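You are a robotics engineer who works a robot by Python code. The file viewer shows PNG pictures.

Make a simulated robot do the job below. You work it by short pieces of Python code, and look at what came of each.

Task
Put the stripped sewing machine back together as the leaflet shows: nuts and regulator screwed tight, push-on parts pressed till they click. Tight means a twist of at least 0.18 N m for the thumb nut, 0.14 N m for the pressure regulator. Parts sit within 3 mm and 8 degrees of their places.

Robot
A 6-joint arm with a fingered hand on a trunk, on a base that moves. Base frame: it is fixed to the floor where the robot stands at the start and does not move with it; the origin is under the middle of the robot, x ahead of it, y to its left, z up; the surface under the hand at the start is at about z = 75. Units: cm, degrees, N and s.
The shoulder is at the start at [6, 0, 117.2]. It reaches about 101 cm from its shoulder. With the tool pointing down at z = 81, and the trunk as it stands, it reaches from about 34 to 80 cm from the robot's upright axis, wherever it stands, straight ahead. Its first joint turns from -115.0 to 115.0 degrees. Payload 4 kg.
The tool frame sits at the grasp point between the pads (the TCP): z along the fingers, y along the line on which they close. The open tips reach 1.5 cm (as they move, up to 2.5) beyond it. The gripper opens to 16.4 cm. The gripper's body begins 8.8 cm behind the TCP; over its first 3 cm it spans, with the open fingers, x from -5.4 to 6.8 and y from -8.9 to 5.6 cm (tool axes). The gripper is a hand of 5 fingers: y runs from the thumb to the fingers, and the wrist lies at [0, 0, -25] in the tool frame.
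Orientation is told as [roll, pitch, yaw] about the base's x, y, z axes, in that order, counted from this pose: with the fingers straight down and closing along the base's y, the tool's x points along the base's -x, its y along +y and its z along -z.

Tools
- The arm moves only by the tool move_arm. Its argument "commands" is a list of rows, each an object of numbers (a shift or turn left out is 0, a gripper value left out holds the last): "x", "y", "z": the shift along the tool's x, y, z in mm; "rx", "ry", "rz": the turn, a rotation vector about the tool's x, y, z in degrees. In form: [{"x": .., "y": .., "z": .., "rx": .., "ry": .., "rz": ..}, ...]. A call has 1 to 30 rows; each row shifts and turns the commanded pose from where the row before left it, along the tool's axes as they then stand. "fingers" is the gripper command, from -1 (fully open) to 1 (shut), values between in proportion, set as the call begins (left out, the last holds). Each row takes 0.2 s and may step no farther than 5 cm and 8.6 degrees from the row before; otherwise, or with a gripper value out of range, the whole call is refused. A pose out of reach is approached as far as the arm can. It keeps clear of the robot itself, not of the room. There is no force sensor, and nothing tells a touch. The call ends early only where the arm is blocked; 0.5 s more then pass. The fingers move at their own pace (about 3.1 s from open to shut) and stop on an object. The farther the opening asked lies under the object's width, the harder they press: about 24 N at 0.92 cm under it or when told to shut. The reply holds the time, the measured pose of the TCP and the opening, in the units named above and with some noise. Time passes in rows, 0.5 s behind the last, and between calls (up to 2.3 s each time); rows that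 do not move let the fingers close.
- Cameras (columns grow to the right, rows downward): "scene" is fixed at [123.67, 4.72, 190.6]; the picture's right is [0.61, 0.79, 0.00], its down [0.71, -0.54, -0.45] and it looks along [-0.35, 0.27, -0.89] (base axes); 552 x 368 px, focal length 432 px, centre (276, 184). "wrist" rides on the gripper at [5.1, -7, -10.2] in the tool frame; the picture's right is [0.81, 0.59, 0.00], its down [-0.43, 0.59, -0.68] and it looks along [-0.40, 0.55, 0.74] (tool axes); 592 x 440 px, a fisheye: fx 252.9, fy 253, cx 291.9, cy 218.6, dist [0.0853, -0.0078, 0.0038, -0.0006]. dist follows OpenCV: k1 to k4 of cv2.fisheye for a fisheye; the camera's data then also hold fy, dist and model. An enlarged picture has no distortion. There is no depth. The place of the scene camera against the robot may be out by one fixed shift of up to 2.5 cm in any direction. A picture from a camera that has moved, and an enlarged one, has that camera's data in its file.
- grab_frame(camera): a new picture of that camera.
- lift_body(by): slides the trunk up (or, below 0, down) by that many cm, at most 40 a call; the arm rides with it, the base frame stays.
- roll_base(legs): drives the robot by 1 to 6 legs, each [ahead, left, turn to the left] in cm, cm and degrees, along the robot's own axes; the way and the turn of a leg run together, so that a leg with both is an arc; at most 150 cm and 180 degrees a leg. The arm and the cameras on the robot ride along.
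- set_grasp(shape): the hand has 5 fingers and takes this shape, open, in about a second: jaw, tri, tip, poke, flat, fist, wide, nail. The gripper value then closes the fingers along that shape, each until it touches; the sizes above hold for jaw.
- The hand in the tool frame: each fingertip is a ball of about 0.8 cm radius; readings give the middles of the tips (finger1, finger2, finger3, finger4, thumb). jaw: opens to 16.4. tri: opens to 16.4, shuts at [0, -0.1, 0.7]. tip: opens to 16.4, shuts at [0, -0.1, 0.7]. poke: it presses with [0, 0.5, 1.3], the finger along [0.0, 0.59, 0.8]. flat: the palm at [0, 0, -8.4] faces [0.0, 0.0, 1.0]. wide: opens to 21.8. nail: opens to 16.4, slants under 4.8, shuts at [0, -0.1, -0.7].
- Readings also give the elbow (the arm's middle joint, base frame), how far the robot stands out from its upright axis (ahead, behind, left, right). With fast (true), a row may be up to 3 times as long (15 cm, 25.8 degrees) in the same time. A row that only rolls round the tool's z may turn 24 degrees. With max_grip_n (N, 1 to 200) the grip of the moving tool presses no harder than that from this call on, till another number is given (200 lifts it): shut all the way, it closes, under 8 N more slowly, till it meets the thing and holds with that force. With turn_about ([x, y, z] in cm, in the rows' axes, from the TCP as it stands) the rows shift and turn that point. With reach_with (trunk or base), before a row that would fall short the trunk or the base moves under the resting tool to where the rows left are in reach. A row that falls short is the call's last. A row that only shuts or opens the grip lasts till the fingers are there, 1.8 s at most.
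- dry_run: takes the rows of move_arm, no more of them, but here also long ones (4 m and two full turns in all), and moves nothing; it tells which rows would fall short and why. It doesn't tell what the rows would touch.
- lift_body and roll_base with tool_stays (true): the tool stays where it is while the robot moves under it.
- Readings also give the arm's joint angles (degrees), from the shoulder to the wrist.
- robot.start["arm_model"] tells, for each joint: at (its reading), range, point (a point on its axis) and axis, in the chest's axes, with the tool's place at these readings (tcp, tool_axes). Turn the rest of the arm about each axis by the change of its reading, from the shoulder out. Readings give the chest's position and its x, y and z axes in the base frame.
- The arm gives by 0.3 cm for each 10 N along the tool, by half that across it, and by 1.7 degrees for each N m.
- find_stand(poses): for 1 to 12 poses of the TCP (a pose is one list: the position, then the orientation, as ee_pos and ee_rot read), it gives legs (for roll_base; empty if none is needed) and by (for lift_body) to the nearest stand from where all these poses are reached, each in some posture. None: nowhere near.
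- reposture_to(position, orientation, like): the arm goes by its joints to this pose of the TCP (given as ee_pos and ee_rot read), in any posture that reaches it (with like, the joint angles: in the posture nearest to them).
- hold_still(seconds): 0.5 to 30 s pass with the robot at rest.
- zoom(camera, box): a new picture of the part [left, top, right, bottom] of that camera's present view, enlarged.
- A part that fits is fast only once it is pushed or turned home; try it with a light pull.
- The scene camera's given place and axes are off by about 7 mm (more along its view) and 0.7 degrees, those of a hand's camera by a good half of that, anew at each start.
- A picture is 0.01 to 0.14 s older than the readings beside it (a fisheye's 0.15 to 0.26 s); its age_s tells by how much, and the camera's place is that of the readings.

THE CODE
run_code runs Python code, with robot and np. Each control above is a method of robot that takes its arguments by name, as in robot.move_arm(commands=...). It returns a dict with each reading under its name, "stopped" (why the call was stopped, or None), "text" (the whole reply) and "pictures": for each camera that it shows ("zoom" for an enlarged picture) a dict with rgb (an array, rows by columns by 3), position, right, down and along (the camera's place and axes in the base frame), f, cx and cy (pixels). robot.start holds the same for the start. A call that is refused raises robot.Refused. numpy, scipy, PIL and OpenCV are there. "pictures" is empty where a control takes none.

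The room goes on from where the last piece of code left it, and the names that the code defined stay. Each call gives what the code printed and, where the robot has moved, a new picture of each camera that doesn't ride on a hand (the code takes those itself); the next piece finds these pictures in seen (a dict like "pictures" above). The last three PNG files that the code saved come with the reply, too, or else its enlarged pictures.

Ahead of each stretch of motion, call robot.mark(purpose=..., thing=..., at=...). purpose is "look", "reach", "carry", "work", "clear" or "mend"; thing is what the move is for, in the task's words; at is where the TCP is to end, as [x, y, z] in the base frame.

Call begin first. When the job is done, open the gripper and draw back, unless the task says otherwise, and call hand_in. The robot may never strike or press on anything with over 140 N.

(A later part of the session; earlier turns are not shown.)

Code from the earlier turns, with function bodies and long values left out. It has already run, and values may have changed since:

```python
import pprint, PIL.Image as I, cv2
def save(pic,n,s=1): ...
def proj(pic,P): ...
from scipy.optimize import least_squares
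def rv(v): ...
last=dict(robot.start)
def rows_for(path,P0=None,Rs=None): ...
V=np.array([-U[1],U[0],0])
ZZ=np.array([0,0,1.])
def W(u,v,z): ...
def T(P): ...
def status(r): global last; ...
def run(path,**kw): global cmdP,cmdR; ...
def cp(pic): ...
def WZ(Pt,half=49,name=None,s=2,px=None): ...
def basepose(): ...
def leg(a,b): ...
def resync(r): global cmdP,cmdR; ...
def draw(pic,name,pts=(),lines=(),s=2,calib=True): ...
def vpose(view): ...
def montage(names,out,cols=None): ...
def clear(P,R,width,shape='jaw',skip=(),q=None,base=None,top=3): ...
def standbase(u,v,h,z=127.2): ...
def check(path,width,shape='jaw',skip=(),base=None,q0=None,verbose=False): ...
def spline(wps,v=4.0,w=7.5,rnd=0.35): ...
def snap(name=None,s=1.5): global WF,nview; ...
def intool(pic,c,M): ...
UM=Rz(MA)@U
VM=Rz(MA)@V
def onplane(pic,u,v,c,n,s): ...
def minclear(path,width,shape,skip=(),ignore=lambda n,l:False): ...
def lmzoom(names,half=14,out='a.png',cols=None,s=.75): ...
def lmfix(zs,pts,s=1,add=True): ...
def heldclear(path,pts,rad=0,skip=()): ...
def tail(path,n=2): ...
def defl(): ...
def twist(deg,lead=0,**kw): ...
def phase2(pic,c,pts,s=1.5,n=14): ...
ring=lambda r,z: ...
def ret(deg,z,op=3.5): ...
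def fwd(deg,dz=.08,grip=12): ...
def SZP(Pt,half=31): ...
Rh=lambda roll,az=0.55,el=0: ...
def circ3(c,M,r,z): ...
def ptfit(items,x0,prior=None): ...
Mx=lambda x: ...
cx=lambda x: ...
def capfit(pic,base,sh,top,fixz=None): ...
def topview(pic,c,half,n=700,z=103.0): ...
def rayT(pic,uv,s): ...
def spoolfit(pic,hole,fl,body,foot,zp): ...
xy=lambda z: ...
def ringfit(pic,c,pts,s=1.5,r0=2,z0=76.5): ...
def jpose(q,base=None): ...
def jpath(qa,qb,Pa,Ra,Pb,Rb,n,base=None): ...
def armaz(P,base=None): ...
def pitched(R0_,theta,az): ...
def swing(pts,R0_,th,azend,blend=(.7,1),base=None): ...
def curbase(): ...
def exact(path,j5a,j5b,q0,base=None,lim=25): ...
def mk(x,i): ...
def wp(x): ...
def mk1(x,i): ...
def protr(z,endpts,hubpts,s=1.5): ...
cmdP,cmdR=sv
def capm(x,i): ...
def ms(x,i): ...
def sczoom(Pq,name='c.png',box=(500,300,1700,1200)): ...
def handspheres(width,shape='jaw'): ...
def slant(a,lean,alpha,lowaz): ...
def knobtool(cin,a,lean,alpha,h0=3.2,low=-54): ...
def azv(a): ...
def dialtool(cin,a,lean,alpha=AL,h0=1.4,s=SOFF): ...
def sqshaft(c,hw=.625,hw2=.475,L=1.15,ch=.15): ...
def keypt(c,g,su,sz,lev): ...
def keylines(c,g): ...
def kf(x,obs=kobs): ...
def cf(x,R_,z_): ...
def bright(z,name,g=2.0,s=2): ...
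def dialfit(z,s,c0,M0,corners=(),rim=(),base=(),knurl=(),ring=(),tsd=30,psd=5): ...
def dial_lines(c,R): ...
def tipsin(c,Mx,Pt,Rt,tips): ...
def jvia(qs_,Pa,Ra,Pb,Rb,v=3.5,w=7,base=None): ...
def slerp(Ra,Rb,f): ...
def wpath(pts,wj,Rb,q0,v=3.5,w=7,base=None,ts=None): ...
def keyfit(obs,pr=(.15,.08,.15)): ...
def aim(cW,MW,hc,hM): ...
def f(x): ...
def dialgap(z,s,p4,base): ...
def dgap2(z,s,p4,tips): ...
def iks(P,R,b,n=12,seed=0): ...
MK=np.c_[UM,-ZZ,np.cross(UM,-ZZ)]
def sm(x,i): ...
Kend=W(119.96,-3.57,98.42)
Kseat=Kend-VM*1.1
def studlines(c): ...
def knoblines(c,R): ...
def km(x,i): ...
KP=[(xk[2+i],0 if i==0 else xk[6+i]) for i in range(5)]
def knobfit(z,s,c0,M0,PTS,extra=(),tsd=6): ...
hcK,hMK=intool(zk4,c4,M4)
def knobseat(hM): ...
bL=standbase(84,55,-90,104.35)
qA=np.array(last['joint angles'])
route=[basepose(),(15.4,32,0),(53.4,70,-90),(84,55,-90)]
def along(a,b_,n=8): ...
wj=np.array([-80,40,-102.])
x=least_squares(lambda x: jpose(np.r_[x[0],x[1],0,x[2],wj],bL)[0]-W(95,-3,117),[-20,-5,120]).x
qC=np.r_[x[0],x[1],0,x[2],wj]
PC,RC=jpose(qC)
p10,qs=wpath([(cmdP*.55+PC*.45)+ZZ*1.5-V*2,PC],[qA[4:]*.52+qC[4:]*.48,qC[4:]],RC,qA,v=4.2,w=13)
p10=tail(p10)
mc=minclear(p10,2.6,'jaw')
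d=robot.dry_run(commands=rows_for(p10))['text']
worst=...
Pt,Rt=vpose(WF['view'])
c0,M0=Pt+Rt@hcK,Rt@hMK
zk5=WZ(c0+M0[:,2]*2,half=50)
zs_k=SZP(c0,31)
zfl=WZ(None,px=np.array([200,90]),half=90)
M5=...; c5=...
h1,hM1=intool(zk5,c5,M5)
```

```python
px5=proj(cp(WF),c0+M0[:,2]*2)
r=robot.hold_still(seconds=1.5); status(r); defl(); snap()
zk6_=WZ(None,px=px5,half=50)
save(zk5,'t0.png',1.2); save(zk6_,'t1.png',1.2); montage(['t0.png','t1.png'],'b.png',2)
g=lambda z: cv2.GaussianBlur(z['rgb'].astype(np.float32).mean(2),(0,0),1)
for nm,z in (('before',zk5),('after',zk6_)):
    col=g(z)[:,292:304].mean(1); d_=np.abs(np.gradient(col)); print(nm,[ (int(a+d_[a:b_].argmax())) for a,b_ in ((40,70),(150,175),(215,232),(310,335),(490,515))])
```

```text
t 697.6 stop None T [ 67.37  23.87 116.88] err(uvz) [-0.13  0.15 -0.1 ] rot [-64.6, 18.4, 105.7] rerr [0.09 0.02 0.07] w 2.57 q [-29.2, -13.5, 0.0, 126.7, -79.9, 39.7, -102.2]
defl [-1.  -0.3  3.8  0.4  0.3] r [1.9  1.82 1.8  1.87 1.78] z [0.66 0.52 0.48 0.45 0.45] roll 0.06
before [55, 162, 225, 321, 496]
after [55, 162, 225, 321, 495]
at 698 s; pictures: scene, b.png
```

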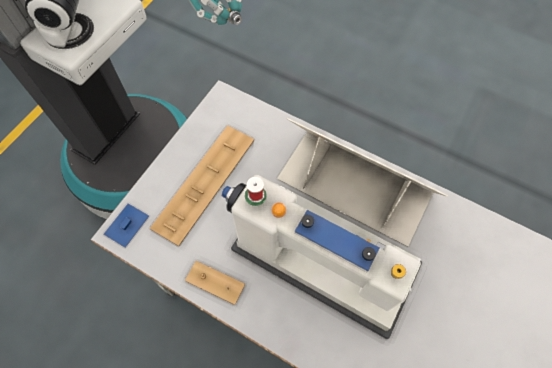

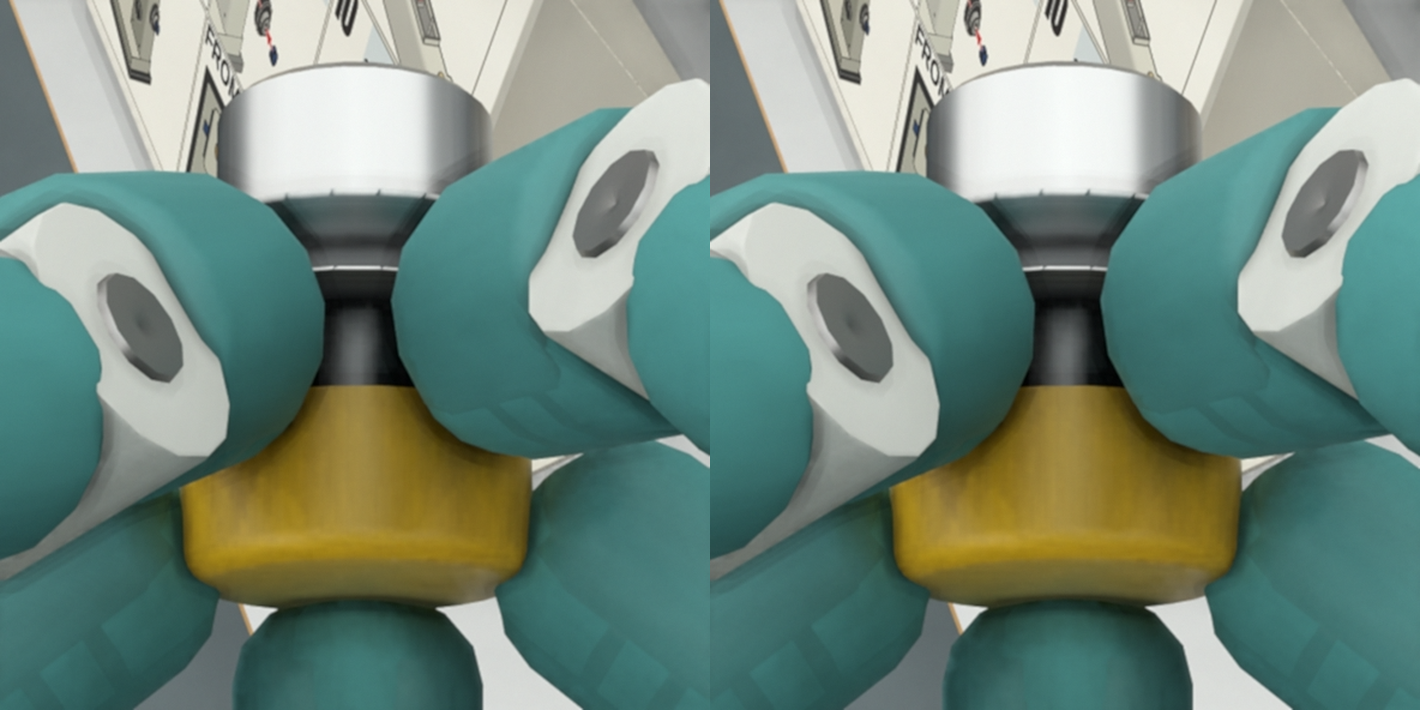

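```python
route=[basepose(),(15.4,32,0),(53.4,70,-90),(84,55,-90)]
qn=np.array(last['joint angles'])
print(heldclear([jpose(qn,standbase(*st,104.35)) for st in along(route[2],route[3],10)],[h1],1.5))
legs_=[leg(a,b_) for a,b_ in zip(route,route[1:])]; print(np.round(legs_,1))
r=robot.roll_base(legs=legs_); resync(r); status(r); print(basepose()); defl()
snap('a.png')
```

```text
(4.7, 'pinR')
[[  6.   19.1   0.2]
 [ -0.   59.7 -90. ]
 [ 15.   30.6   0. ]]
t 705.3 stop None T [ 95.66  -2.3  116.99] err(uvz) [0. 0. 0.] rot [-64.6, 18.4, 16.5] rerr [0. 0. 0.] w 2.54 q [-29.1, -13.4, 0.0, 126.7, -80.0, 39.6, -102.2]
[ 84.33  55.75 -89.5 ]
defl [ 0.7 -0.3 -2.   0.4  0. ] r [1.92 1.82 1.74 1.87 1.83] z [0.6  0.52 0.49 0.45 0.69] roll 0.0
at 705 s; pictures: scene, a.png
```

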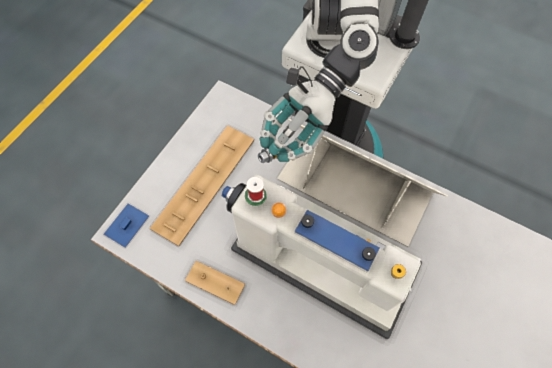

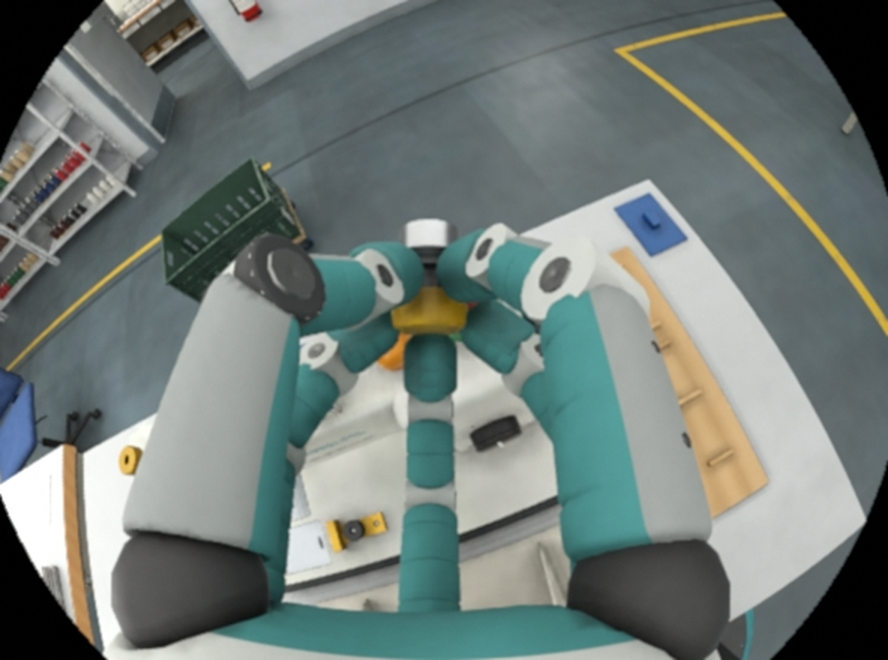

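```python
Pt,Rt=vpose(WF['view']); c0,M0=Pt+Rt@h1,Rt@hM1
zk7=WZ(None,px=px5,half=50); save(zk7,'b.png',2)
zs_k=SZP(c0,31); 
im=I.fromarray(zs_k['rgb'].astype(np.uint8)).resize((552*6,368*6),I.BICUBIC); im.crop((1250,600,2250,1500)).save('c.png')
zs_=lmzoom(['stR','gpin','wl1','fp2'],half=12,out='a.png',cols=2,s=1.2)
```

```text
at 705 s; pictures: b.png, c.png, a.png
```

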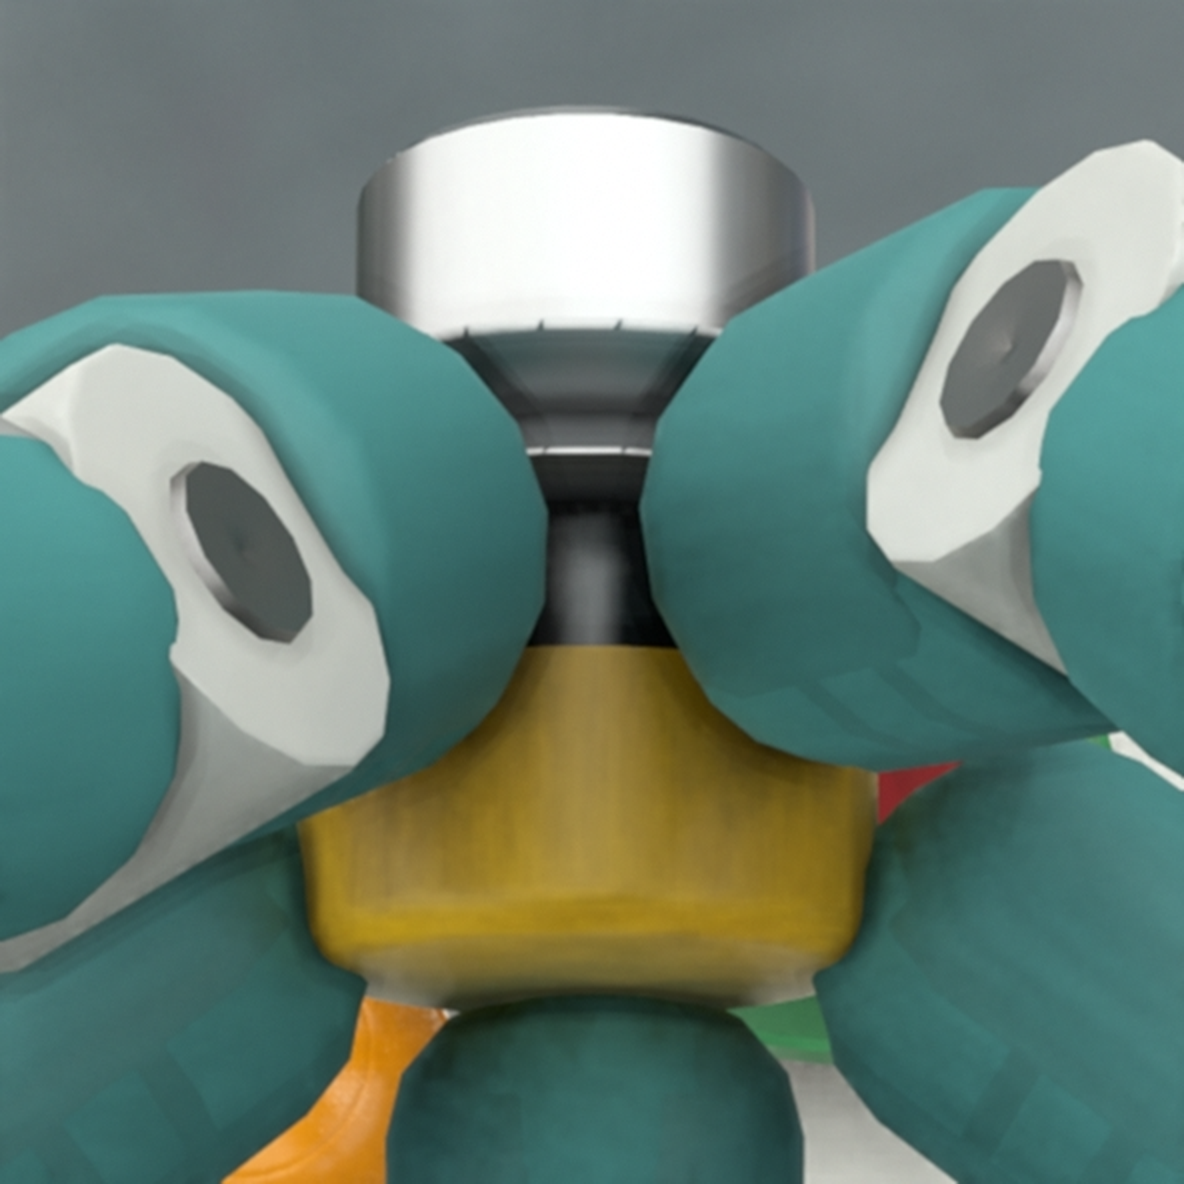

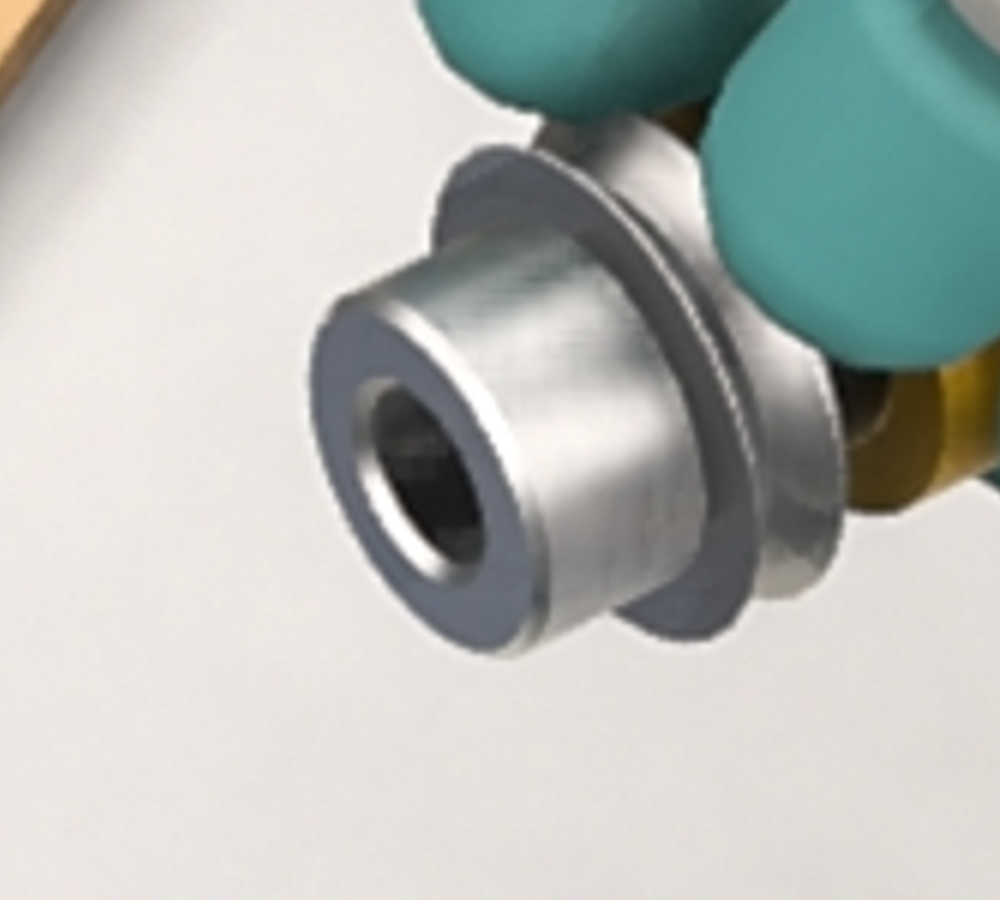

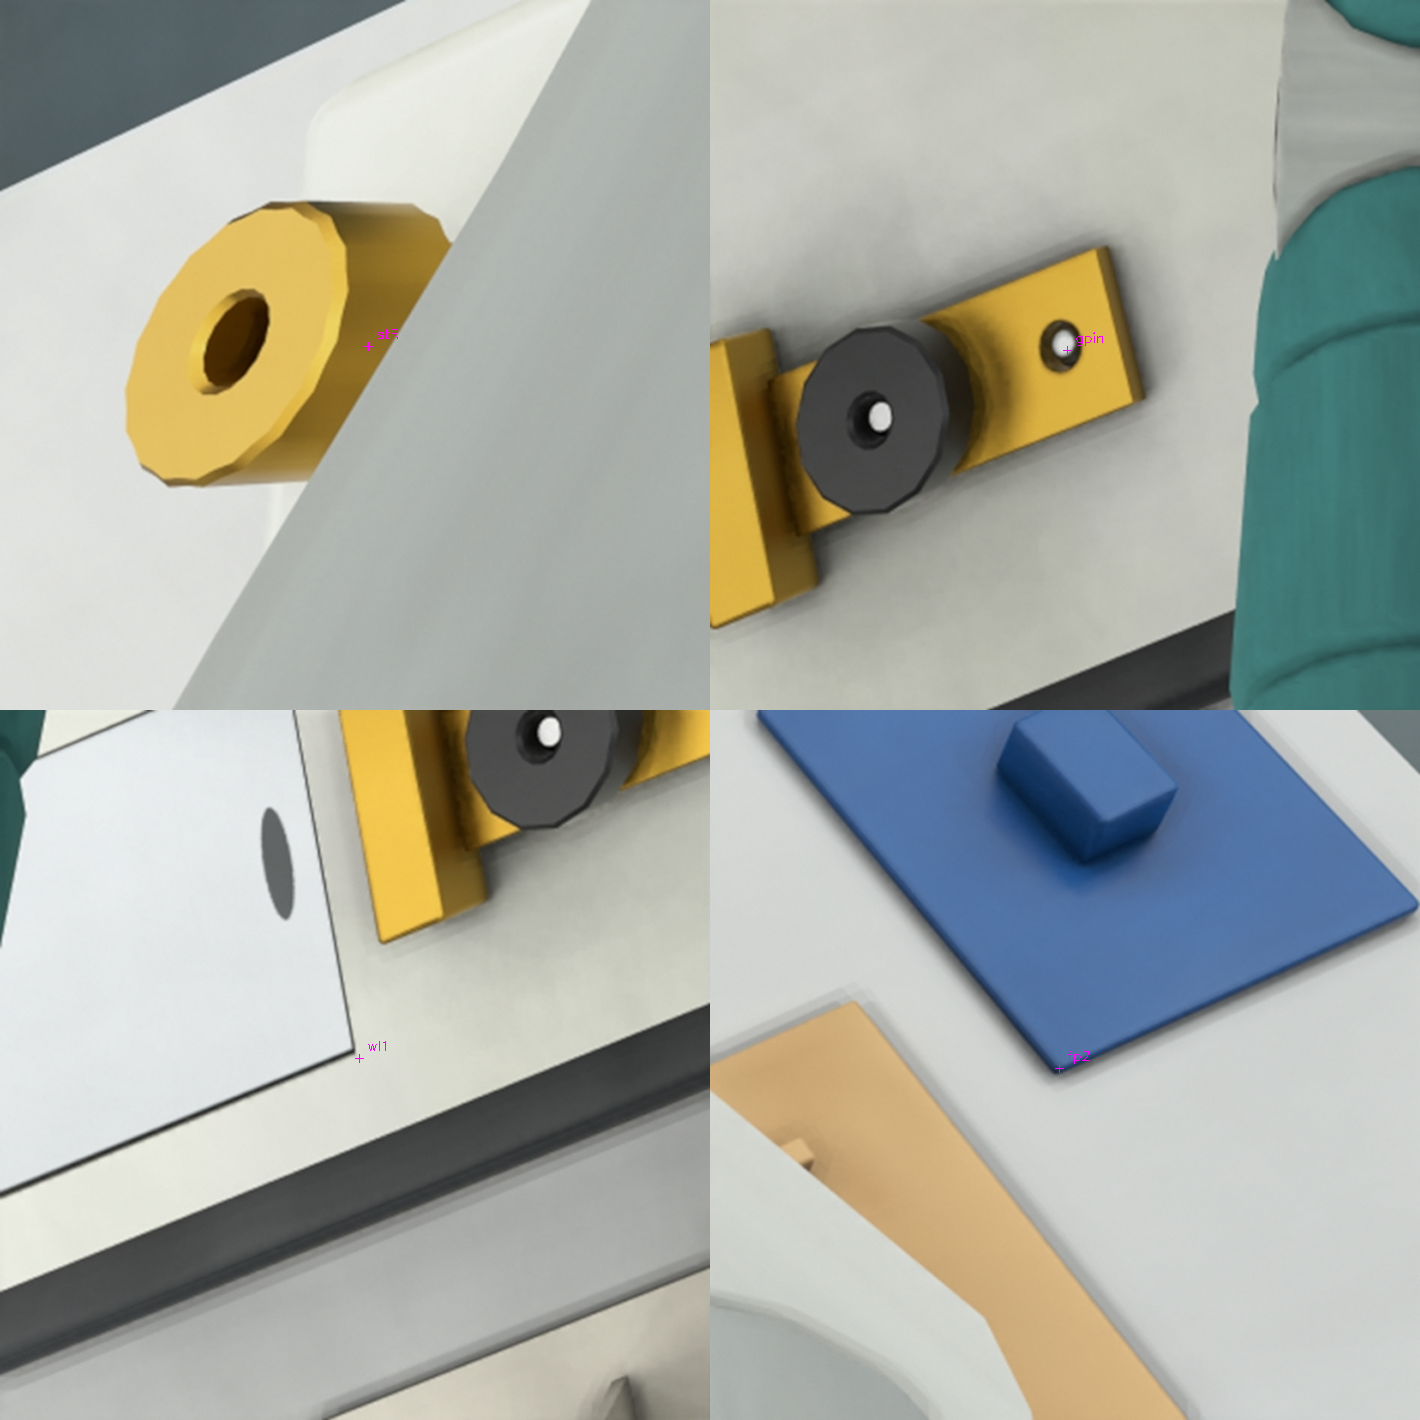

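```python
lmfix(zs_,{'gpin':(1064,344),'wl1':(354,1051),'fp2':(1057,1070)},s=1.2,add=False)
Pt,Rt=vpose(WF['view']); c0,M0=Pt+Rt@h1,Rt@hM1
o=lambda L:[(a+1250,b_+600) for a,b_ in L]
def kfit2(zw,W_,zs,S_,c0,M0,sw=2,ss=6):
    def pose(x): return c0+M0@x[:3],M0@rv(np.array([x[3],x[4],0]))
    def cs(x,R_,z_):
        c,R=pose(x); return circ3(c+np.array([x[5],x[6],0]),R,R_,z_)
    it=[(zw,sw,p_,(lambda x,k=k:circ3(*pose(x),*k))) for k,p_ in W_.items()]
    it+=[(zs,ss,p_,(lambda x,k=k:cs(x,*( (x[7],0) if k=='face' else (x[8],0) if k=='bore' else k)))) for k,p_ in S_.items()]
    x=ptfit(it,[0,0,0,0,0,0,0,1.02,.6],prior=lambda x:np.r_[x[5:7]/.1*3,(x[7:]-[1.02,.6])/.05]); print(x); c,R=pose(x)
    h,hM=intool(zw,c,R); print(h,'slant',np.degrees(np.arccos(-hM[2,2])),np.degrees(np.arctan2(-hM[1,2],-hM[0,2]))); return c,R,h,hM
W7={(1.1,.08):[(358,220),(380,178),(430,143),(500,120),(585,112),(670,119),(740,142),(790,175),(814,218)],(1.5,1.17):[(469,326),(544,319),(620,319),(697,326)],(1.5,1.75):[(545,447),(625,447)],(1.35,2.55):[(530,645),(600,645),(675,647)]}
S7={'face':o([(352,303),(318,345),(310,385),(330,465),(380,555),(440,628),(485,650),(520,632),(533,570),(515,480),(470,400),(410,335)]),'bore':o([(385,378),(357,400),(354,450),(390,530),(445,582),(480,560),(487,510),(450,430)]),(1.5,1.15):o([(435,245),(442,190),(470,153),(500,145),(545,160),(620,222),(690,315),(740,420),(757,510),(750,590),(720,632),(688,641),(640,628)]),(1.5,1.77):o([(532,145),(545,122),(830,370),(845,460),(840,540),(815,585),(780,599)])}
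c7,M7,hcK,hMK=kfit2(zk7,W7,zs_k,S7,c0,M0)
draw(zk7,'b.png',lines=[circ3(c7,M7,*k) for k in W7]+[circ3(c7,M7,1.35,3.6)],s=1.6)
RK=knobseat(hMK); PK=Kseat-RK@hcK; print(T(PK),T(RK[:,2]))
for d in (0,1.1,1.5,2,2.5): print(d,clear(PK+VM*d,RK,2.6,'jaw',skip=('tstud',),top=3))
```

```text
fix [-0.01  0.06  0.02] [-0.    0.07  0.09] res mm [0.1  0.11 0.02]
rms px 3.27 sd [0.01 0.   0.01 0.07 0.09 0.01 0.01 0.   0.  ]
[ 0.28  0.06  0.08 -0.68 -1.87  0.11 -0.11  1.01  0.62]
[ 0.92 -1.39  3.37] slant 37.243508176996585 -53.55609588883163
[119.85  -0.98  99.13] [ 0.01 -0.8  -0.61]
0 [(0.6, 'head', 'f5'), (1.5, 'arm', 'f1'), (2.5, 'tray', 'f1')]
1.1 [(1.5, 'head', 'f5'), (1.9, 'leaf', 'palm'), (2.6, 'arm', 'f1')]
1.5 [(1.5, 'leaf', 'palm'), (1.8, 'head', 'f5'), (3.0, 'arm', 'f1')]
2 [(1.1, 'leaf', 'palm'), (2.2, 'head', 'f5'), (3.5, 'arm', 'f1')]
2.5 [(0.7, 'leaf', 'palm'), (2.7, 'head', 'f5'), (4.0, 'arm', 'f1')]
at 705 s; pictures: b.png
```

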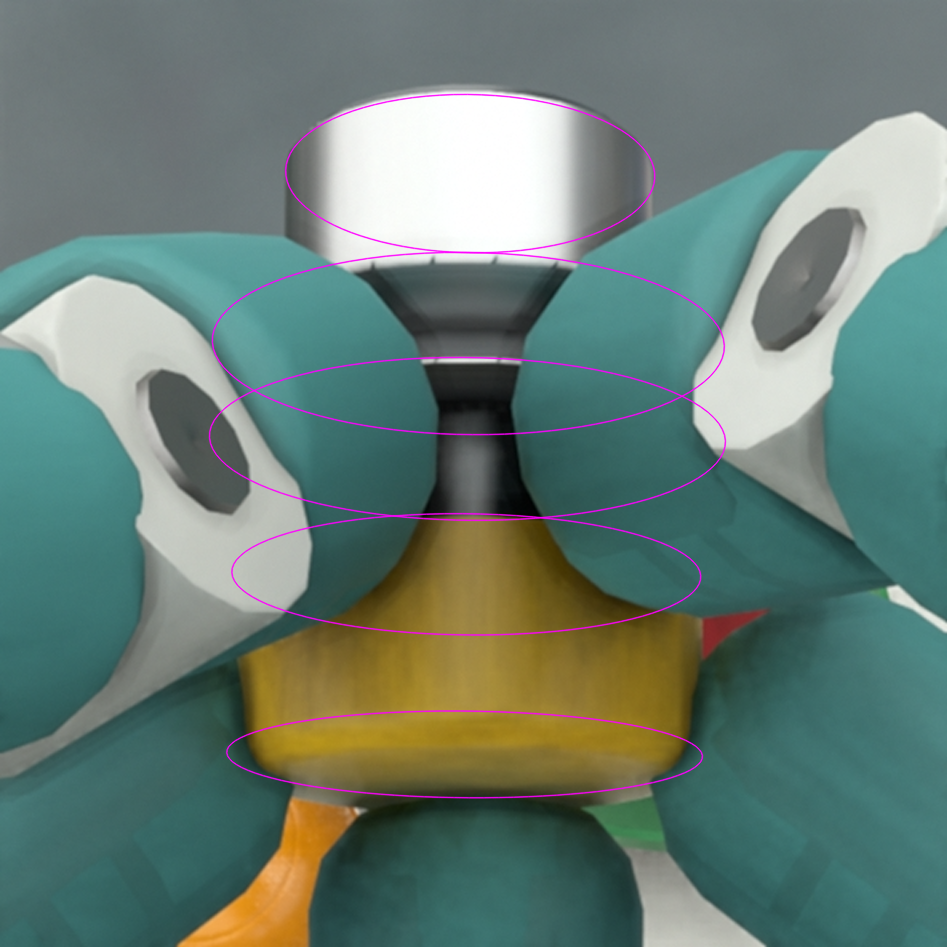

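```python
b=curbase(); qA=np.array(last['joint angles'])
PLk=PK+VM*1.9-UM*2.6+ZZ*.9
p11=tail(spline([(W(104,1.3,113),slerp(cmdR,RK,.6)),(W(113.5,1.1,104.5),RK),(PLk,RK)],v=3.2,w=6))
check(p11,2.6,'jaw')
ring=[hcK+hMK@np.array([1.1*np.cos(t),1.1*np.sin(t),0]) for t in np.linspace(0,6.28,12)]
hcl=heldclear(p11,ring); mc=minclear(p11,2.6,'jaw'); print(len(p11),hcl,mc)
d=robot.dry_run(commands=rows_for(p11))['text']; print(d[:30])
if d.startswith('every row') and mc[0]>1.2 and hcl[0]>1.2:
    r=run(p11); defl(); snap('a.png')
    Pt,Rt=vpose(WF['view']); c0,M0=Pt+Rt@hcK,Rt@hMK
    zk8=WZ(None,px=px5,half=50); 
    zt8=WZ(Kend-VM*.5,half=16); draw(zt8,'t0.png',lines=studlines(Kend),s=1.2); save(zk8,'t1.png',1.2); montage(['t0.png','t1.png'],'b.png',2)
    zs_k=SZP(c0+VM*4,31); draw(zs_k,'c.png',lines=[circ3(c0,M0,1.02,0),circ3(c0,M0,1.5,1.15)],s=3)
```

```text
ikerr 0.00 q end [ -48.   11.    0.  119.  -78.   37. -107.] j6 [37. 39.] maxstep 5.0 [(1.7, 'leaf', 'palm'), (2.8, 'tstud', 'nail'), (3.4, 'arm', 'f1'), (3.9, 'head', 'f5')]
12 (1.4, 'tstud') (1.7, 'leaf', 'palm')
every row is in reach
fingerti
t 708.0 stop None T [117.19   0.95  99.85] err(uvz) [-0.05  0.05 -0.18] rot [-46.5, 28.4, 46.1] rerr [-0.06  0.2  -0.19] w 2.53 q [-48.2, 10.8, 0.0, 119.5, -78.8, 37.4, -106.4]
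defl [ 0.7 -0.3  1.3  0.4 -0.3] r [1.92 1.82 1.78 1.87 1.8 ] z [0.6  0.52 0.65 0.45 0.55] roll -0.05
at 708 s; pictures: scene, a.png, b.png, c.png
```

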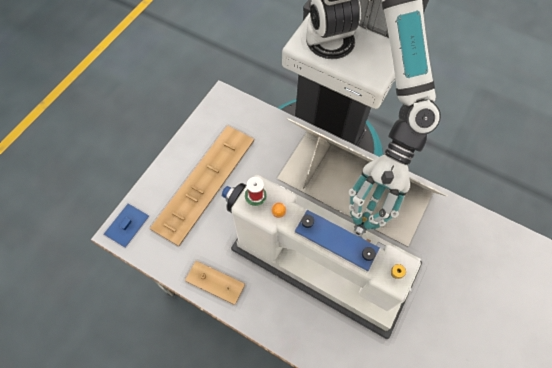

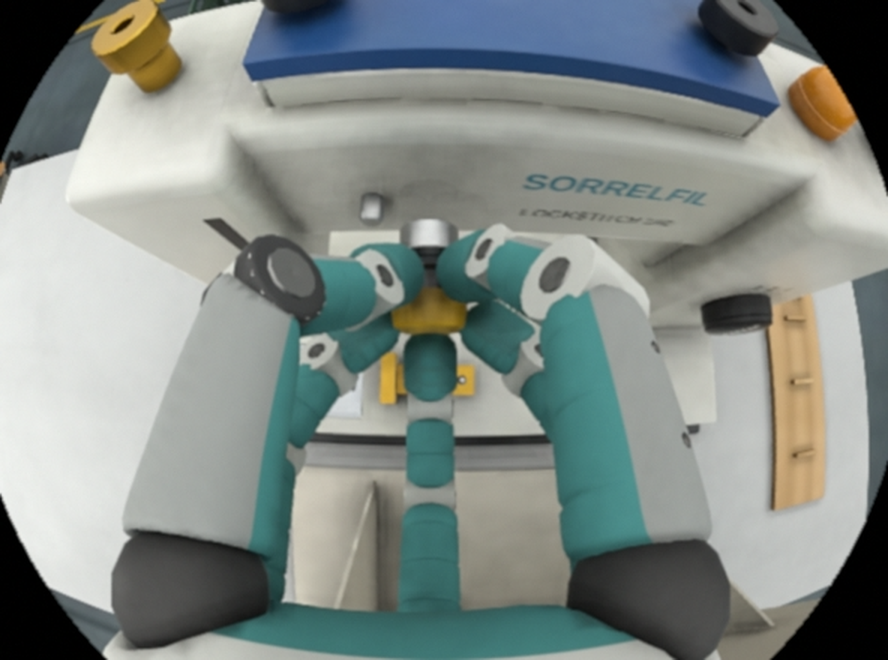

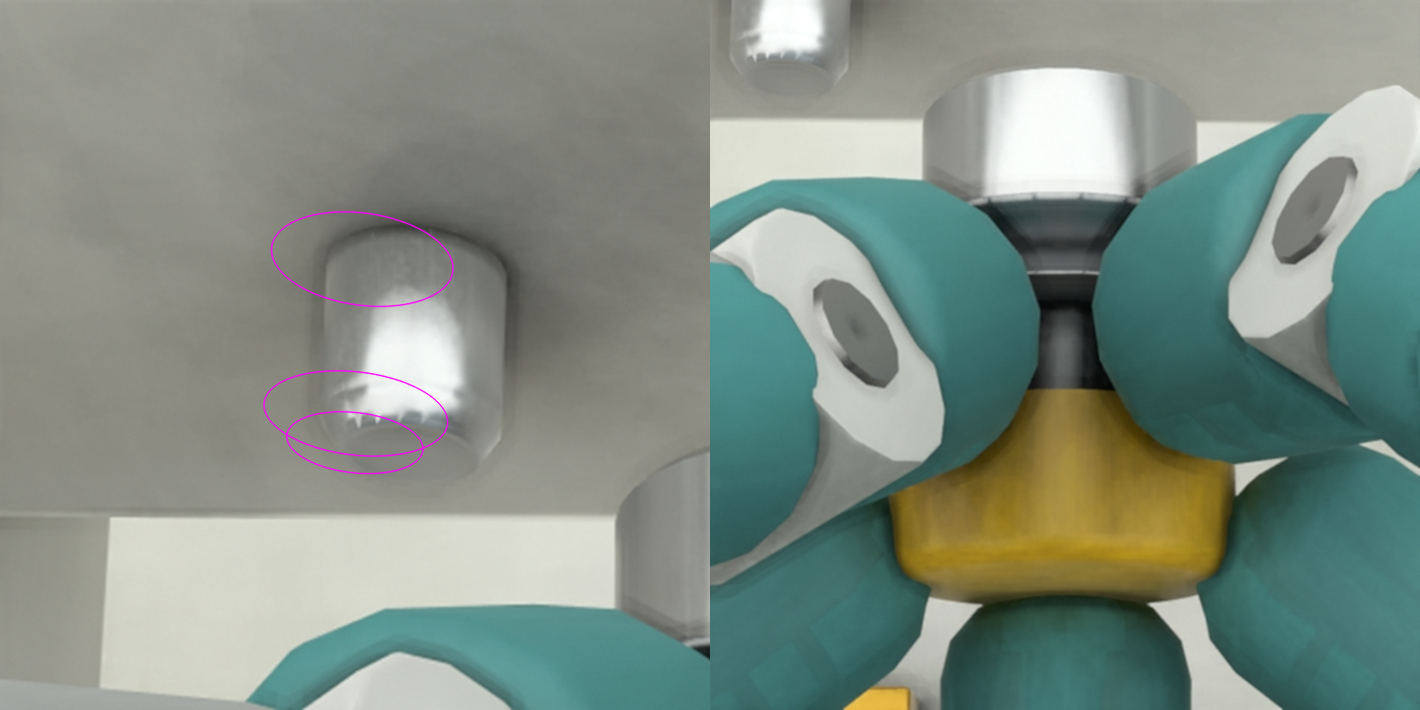

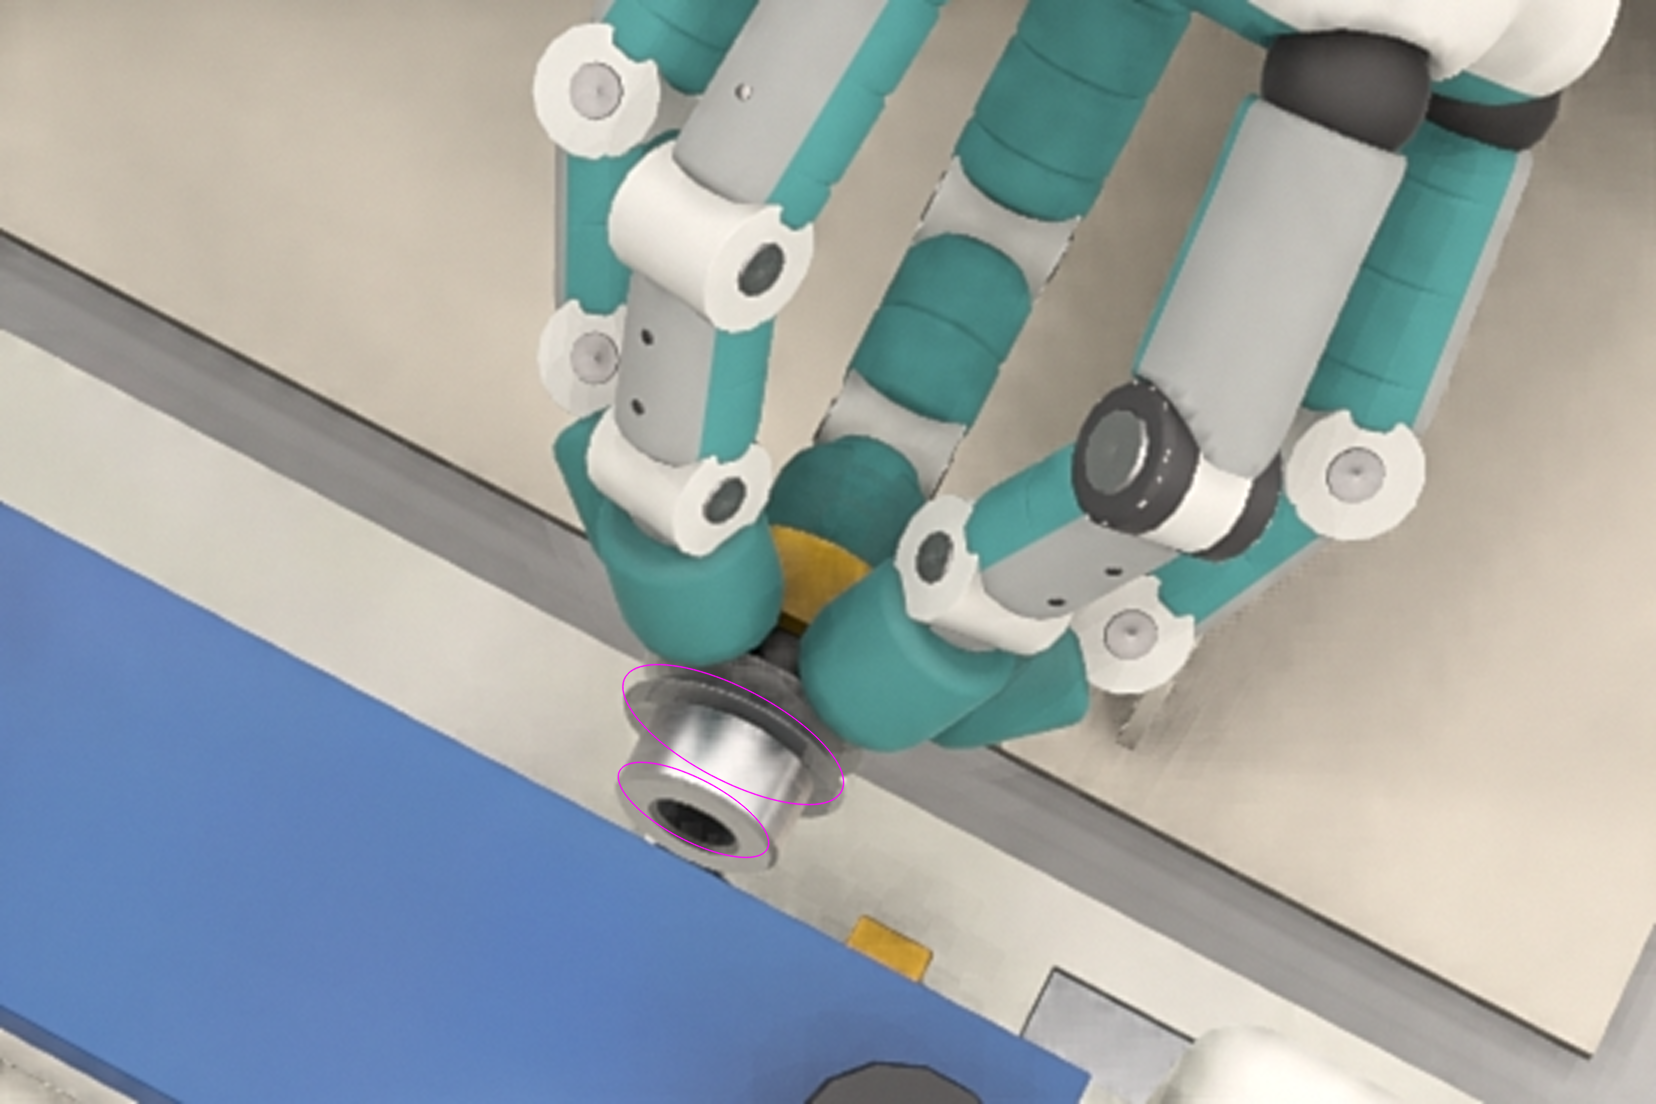

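```python
zs_=lmzoom(['CD','CA','gpin','wl1'],half=12,out='a.png',cols=2,s=1.2)
im=I.fromarray(zs_k['rgb'].astype(np.uint8)).resize((552*6,368*6),I.BICUBIC); im.crop((1050,1050,2050,1950)).save('c.png')
save(zk8,'b.png',2)
```

```text
at 708 s; pictures: a.png, c.png, b.png
```

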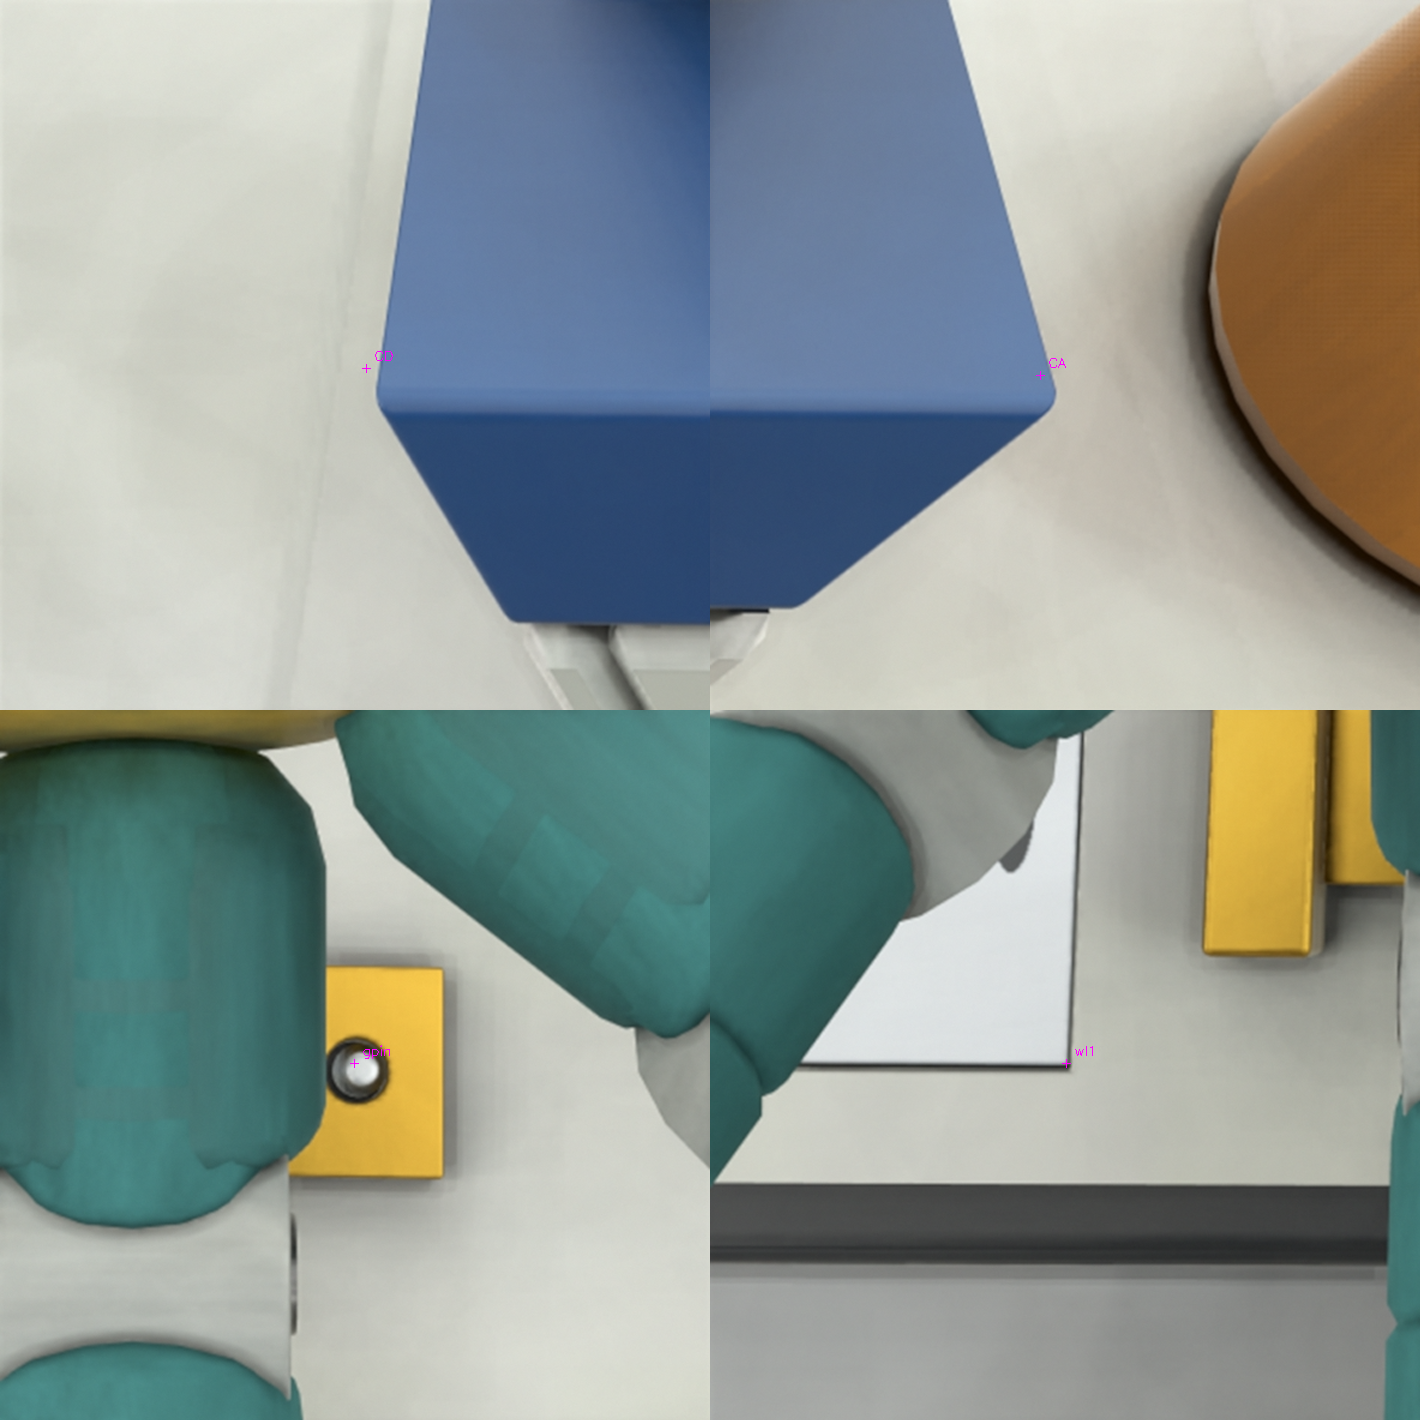

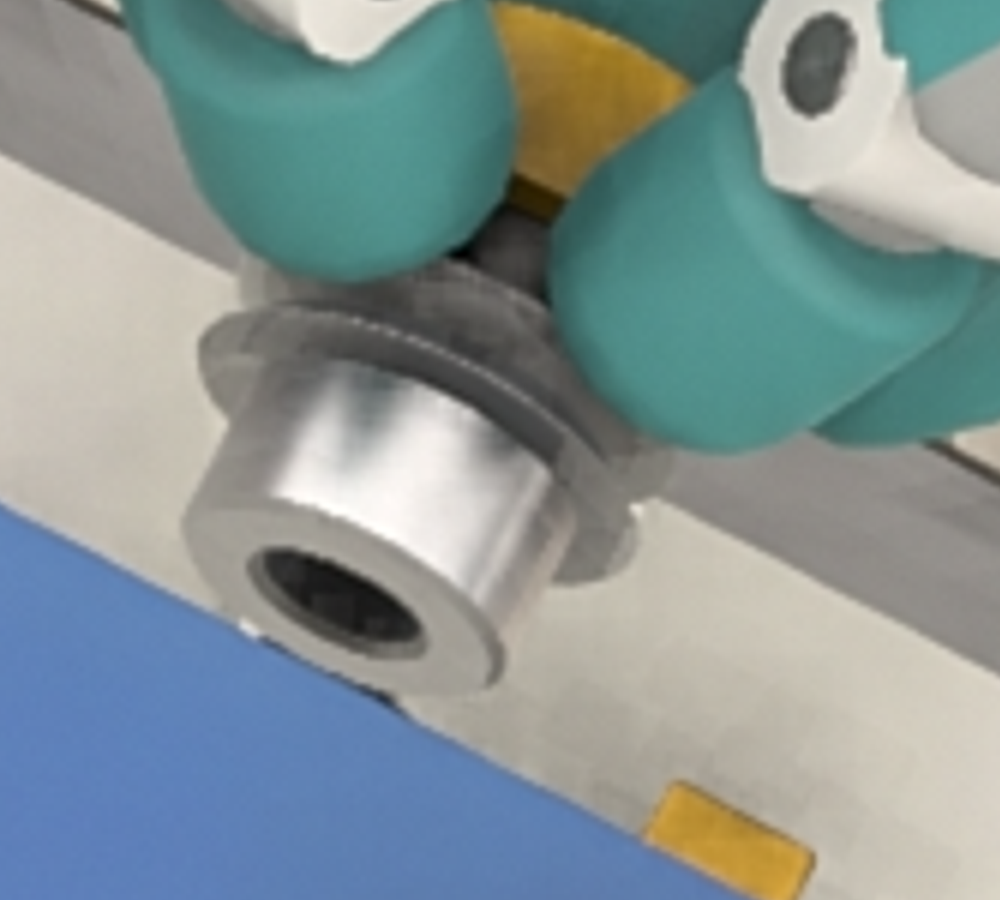

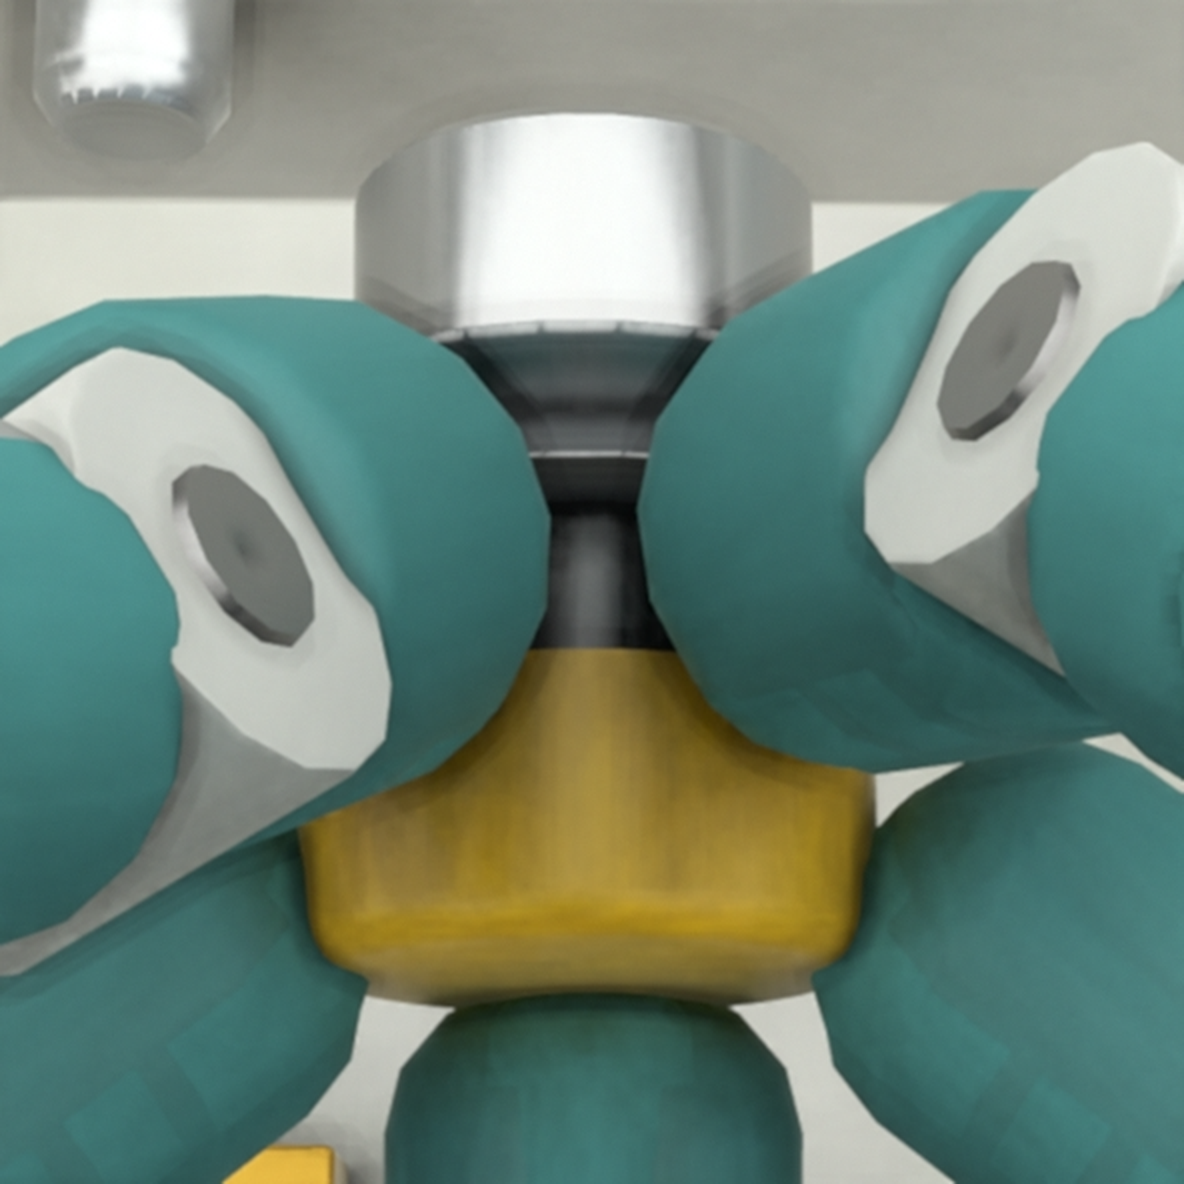

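```python
print(Kend,Kseat,T(PK),T(cmdP),hcK,hMK)
```

```text
[112.85  40.84  98.42] [113.26  39.82  98.42] [119.85  -0.98  99.13] [117.24   0.89 100.03] [ 0.92 -1.39  3.37] [[ 0.47 -0.8  -0.36]
 [-0.64 -0.59  0.49]
 [-0.61 -0.   -0.8 ]]
at 708 s; pictures: none, as the robot has not moved
```

```python
lmfix(zs_,{'CD':(375,404),'CA':(1060,403),'gpin':(361,1069),'wl1':(1069,1069)},s=1.2,add=False)
print(KP,MK)
draw(zt8,'a.png',lines=studlines(Kend),s=1.2)
save(zk8,'b.png',2)
```

```text
fix [ 0.02 -0.12  0.02] [ 0.11 -0.01  0.04] res mm [0.14 0.05 0.33 0.31]
[(np.float64(1.1072274769273296), 0), (np.float64(1.4968568602033083), np.float64(1.1716664153421643)), (np.float64(1.5011845265249553), np.float64(1.7486659300650342)), (np.float64(1.351834451201497), np.float64(2.5540354591406573)), (np.float64(1.3375589884520576), np.float64(3.696928478036561))] [[ 0.93 -0.   -0.38]
 [ 0.38 -0.    0.93]
 [ 0.   -1.    0.  ]]
at 708 s; pictures: a.png, b.png
```

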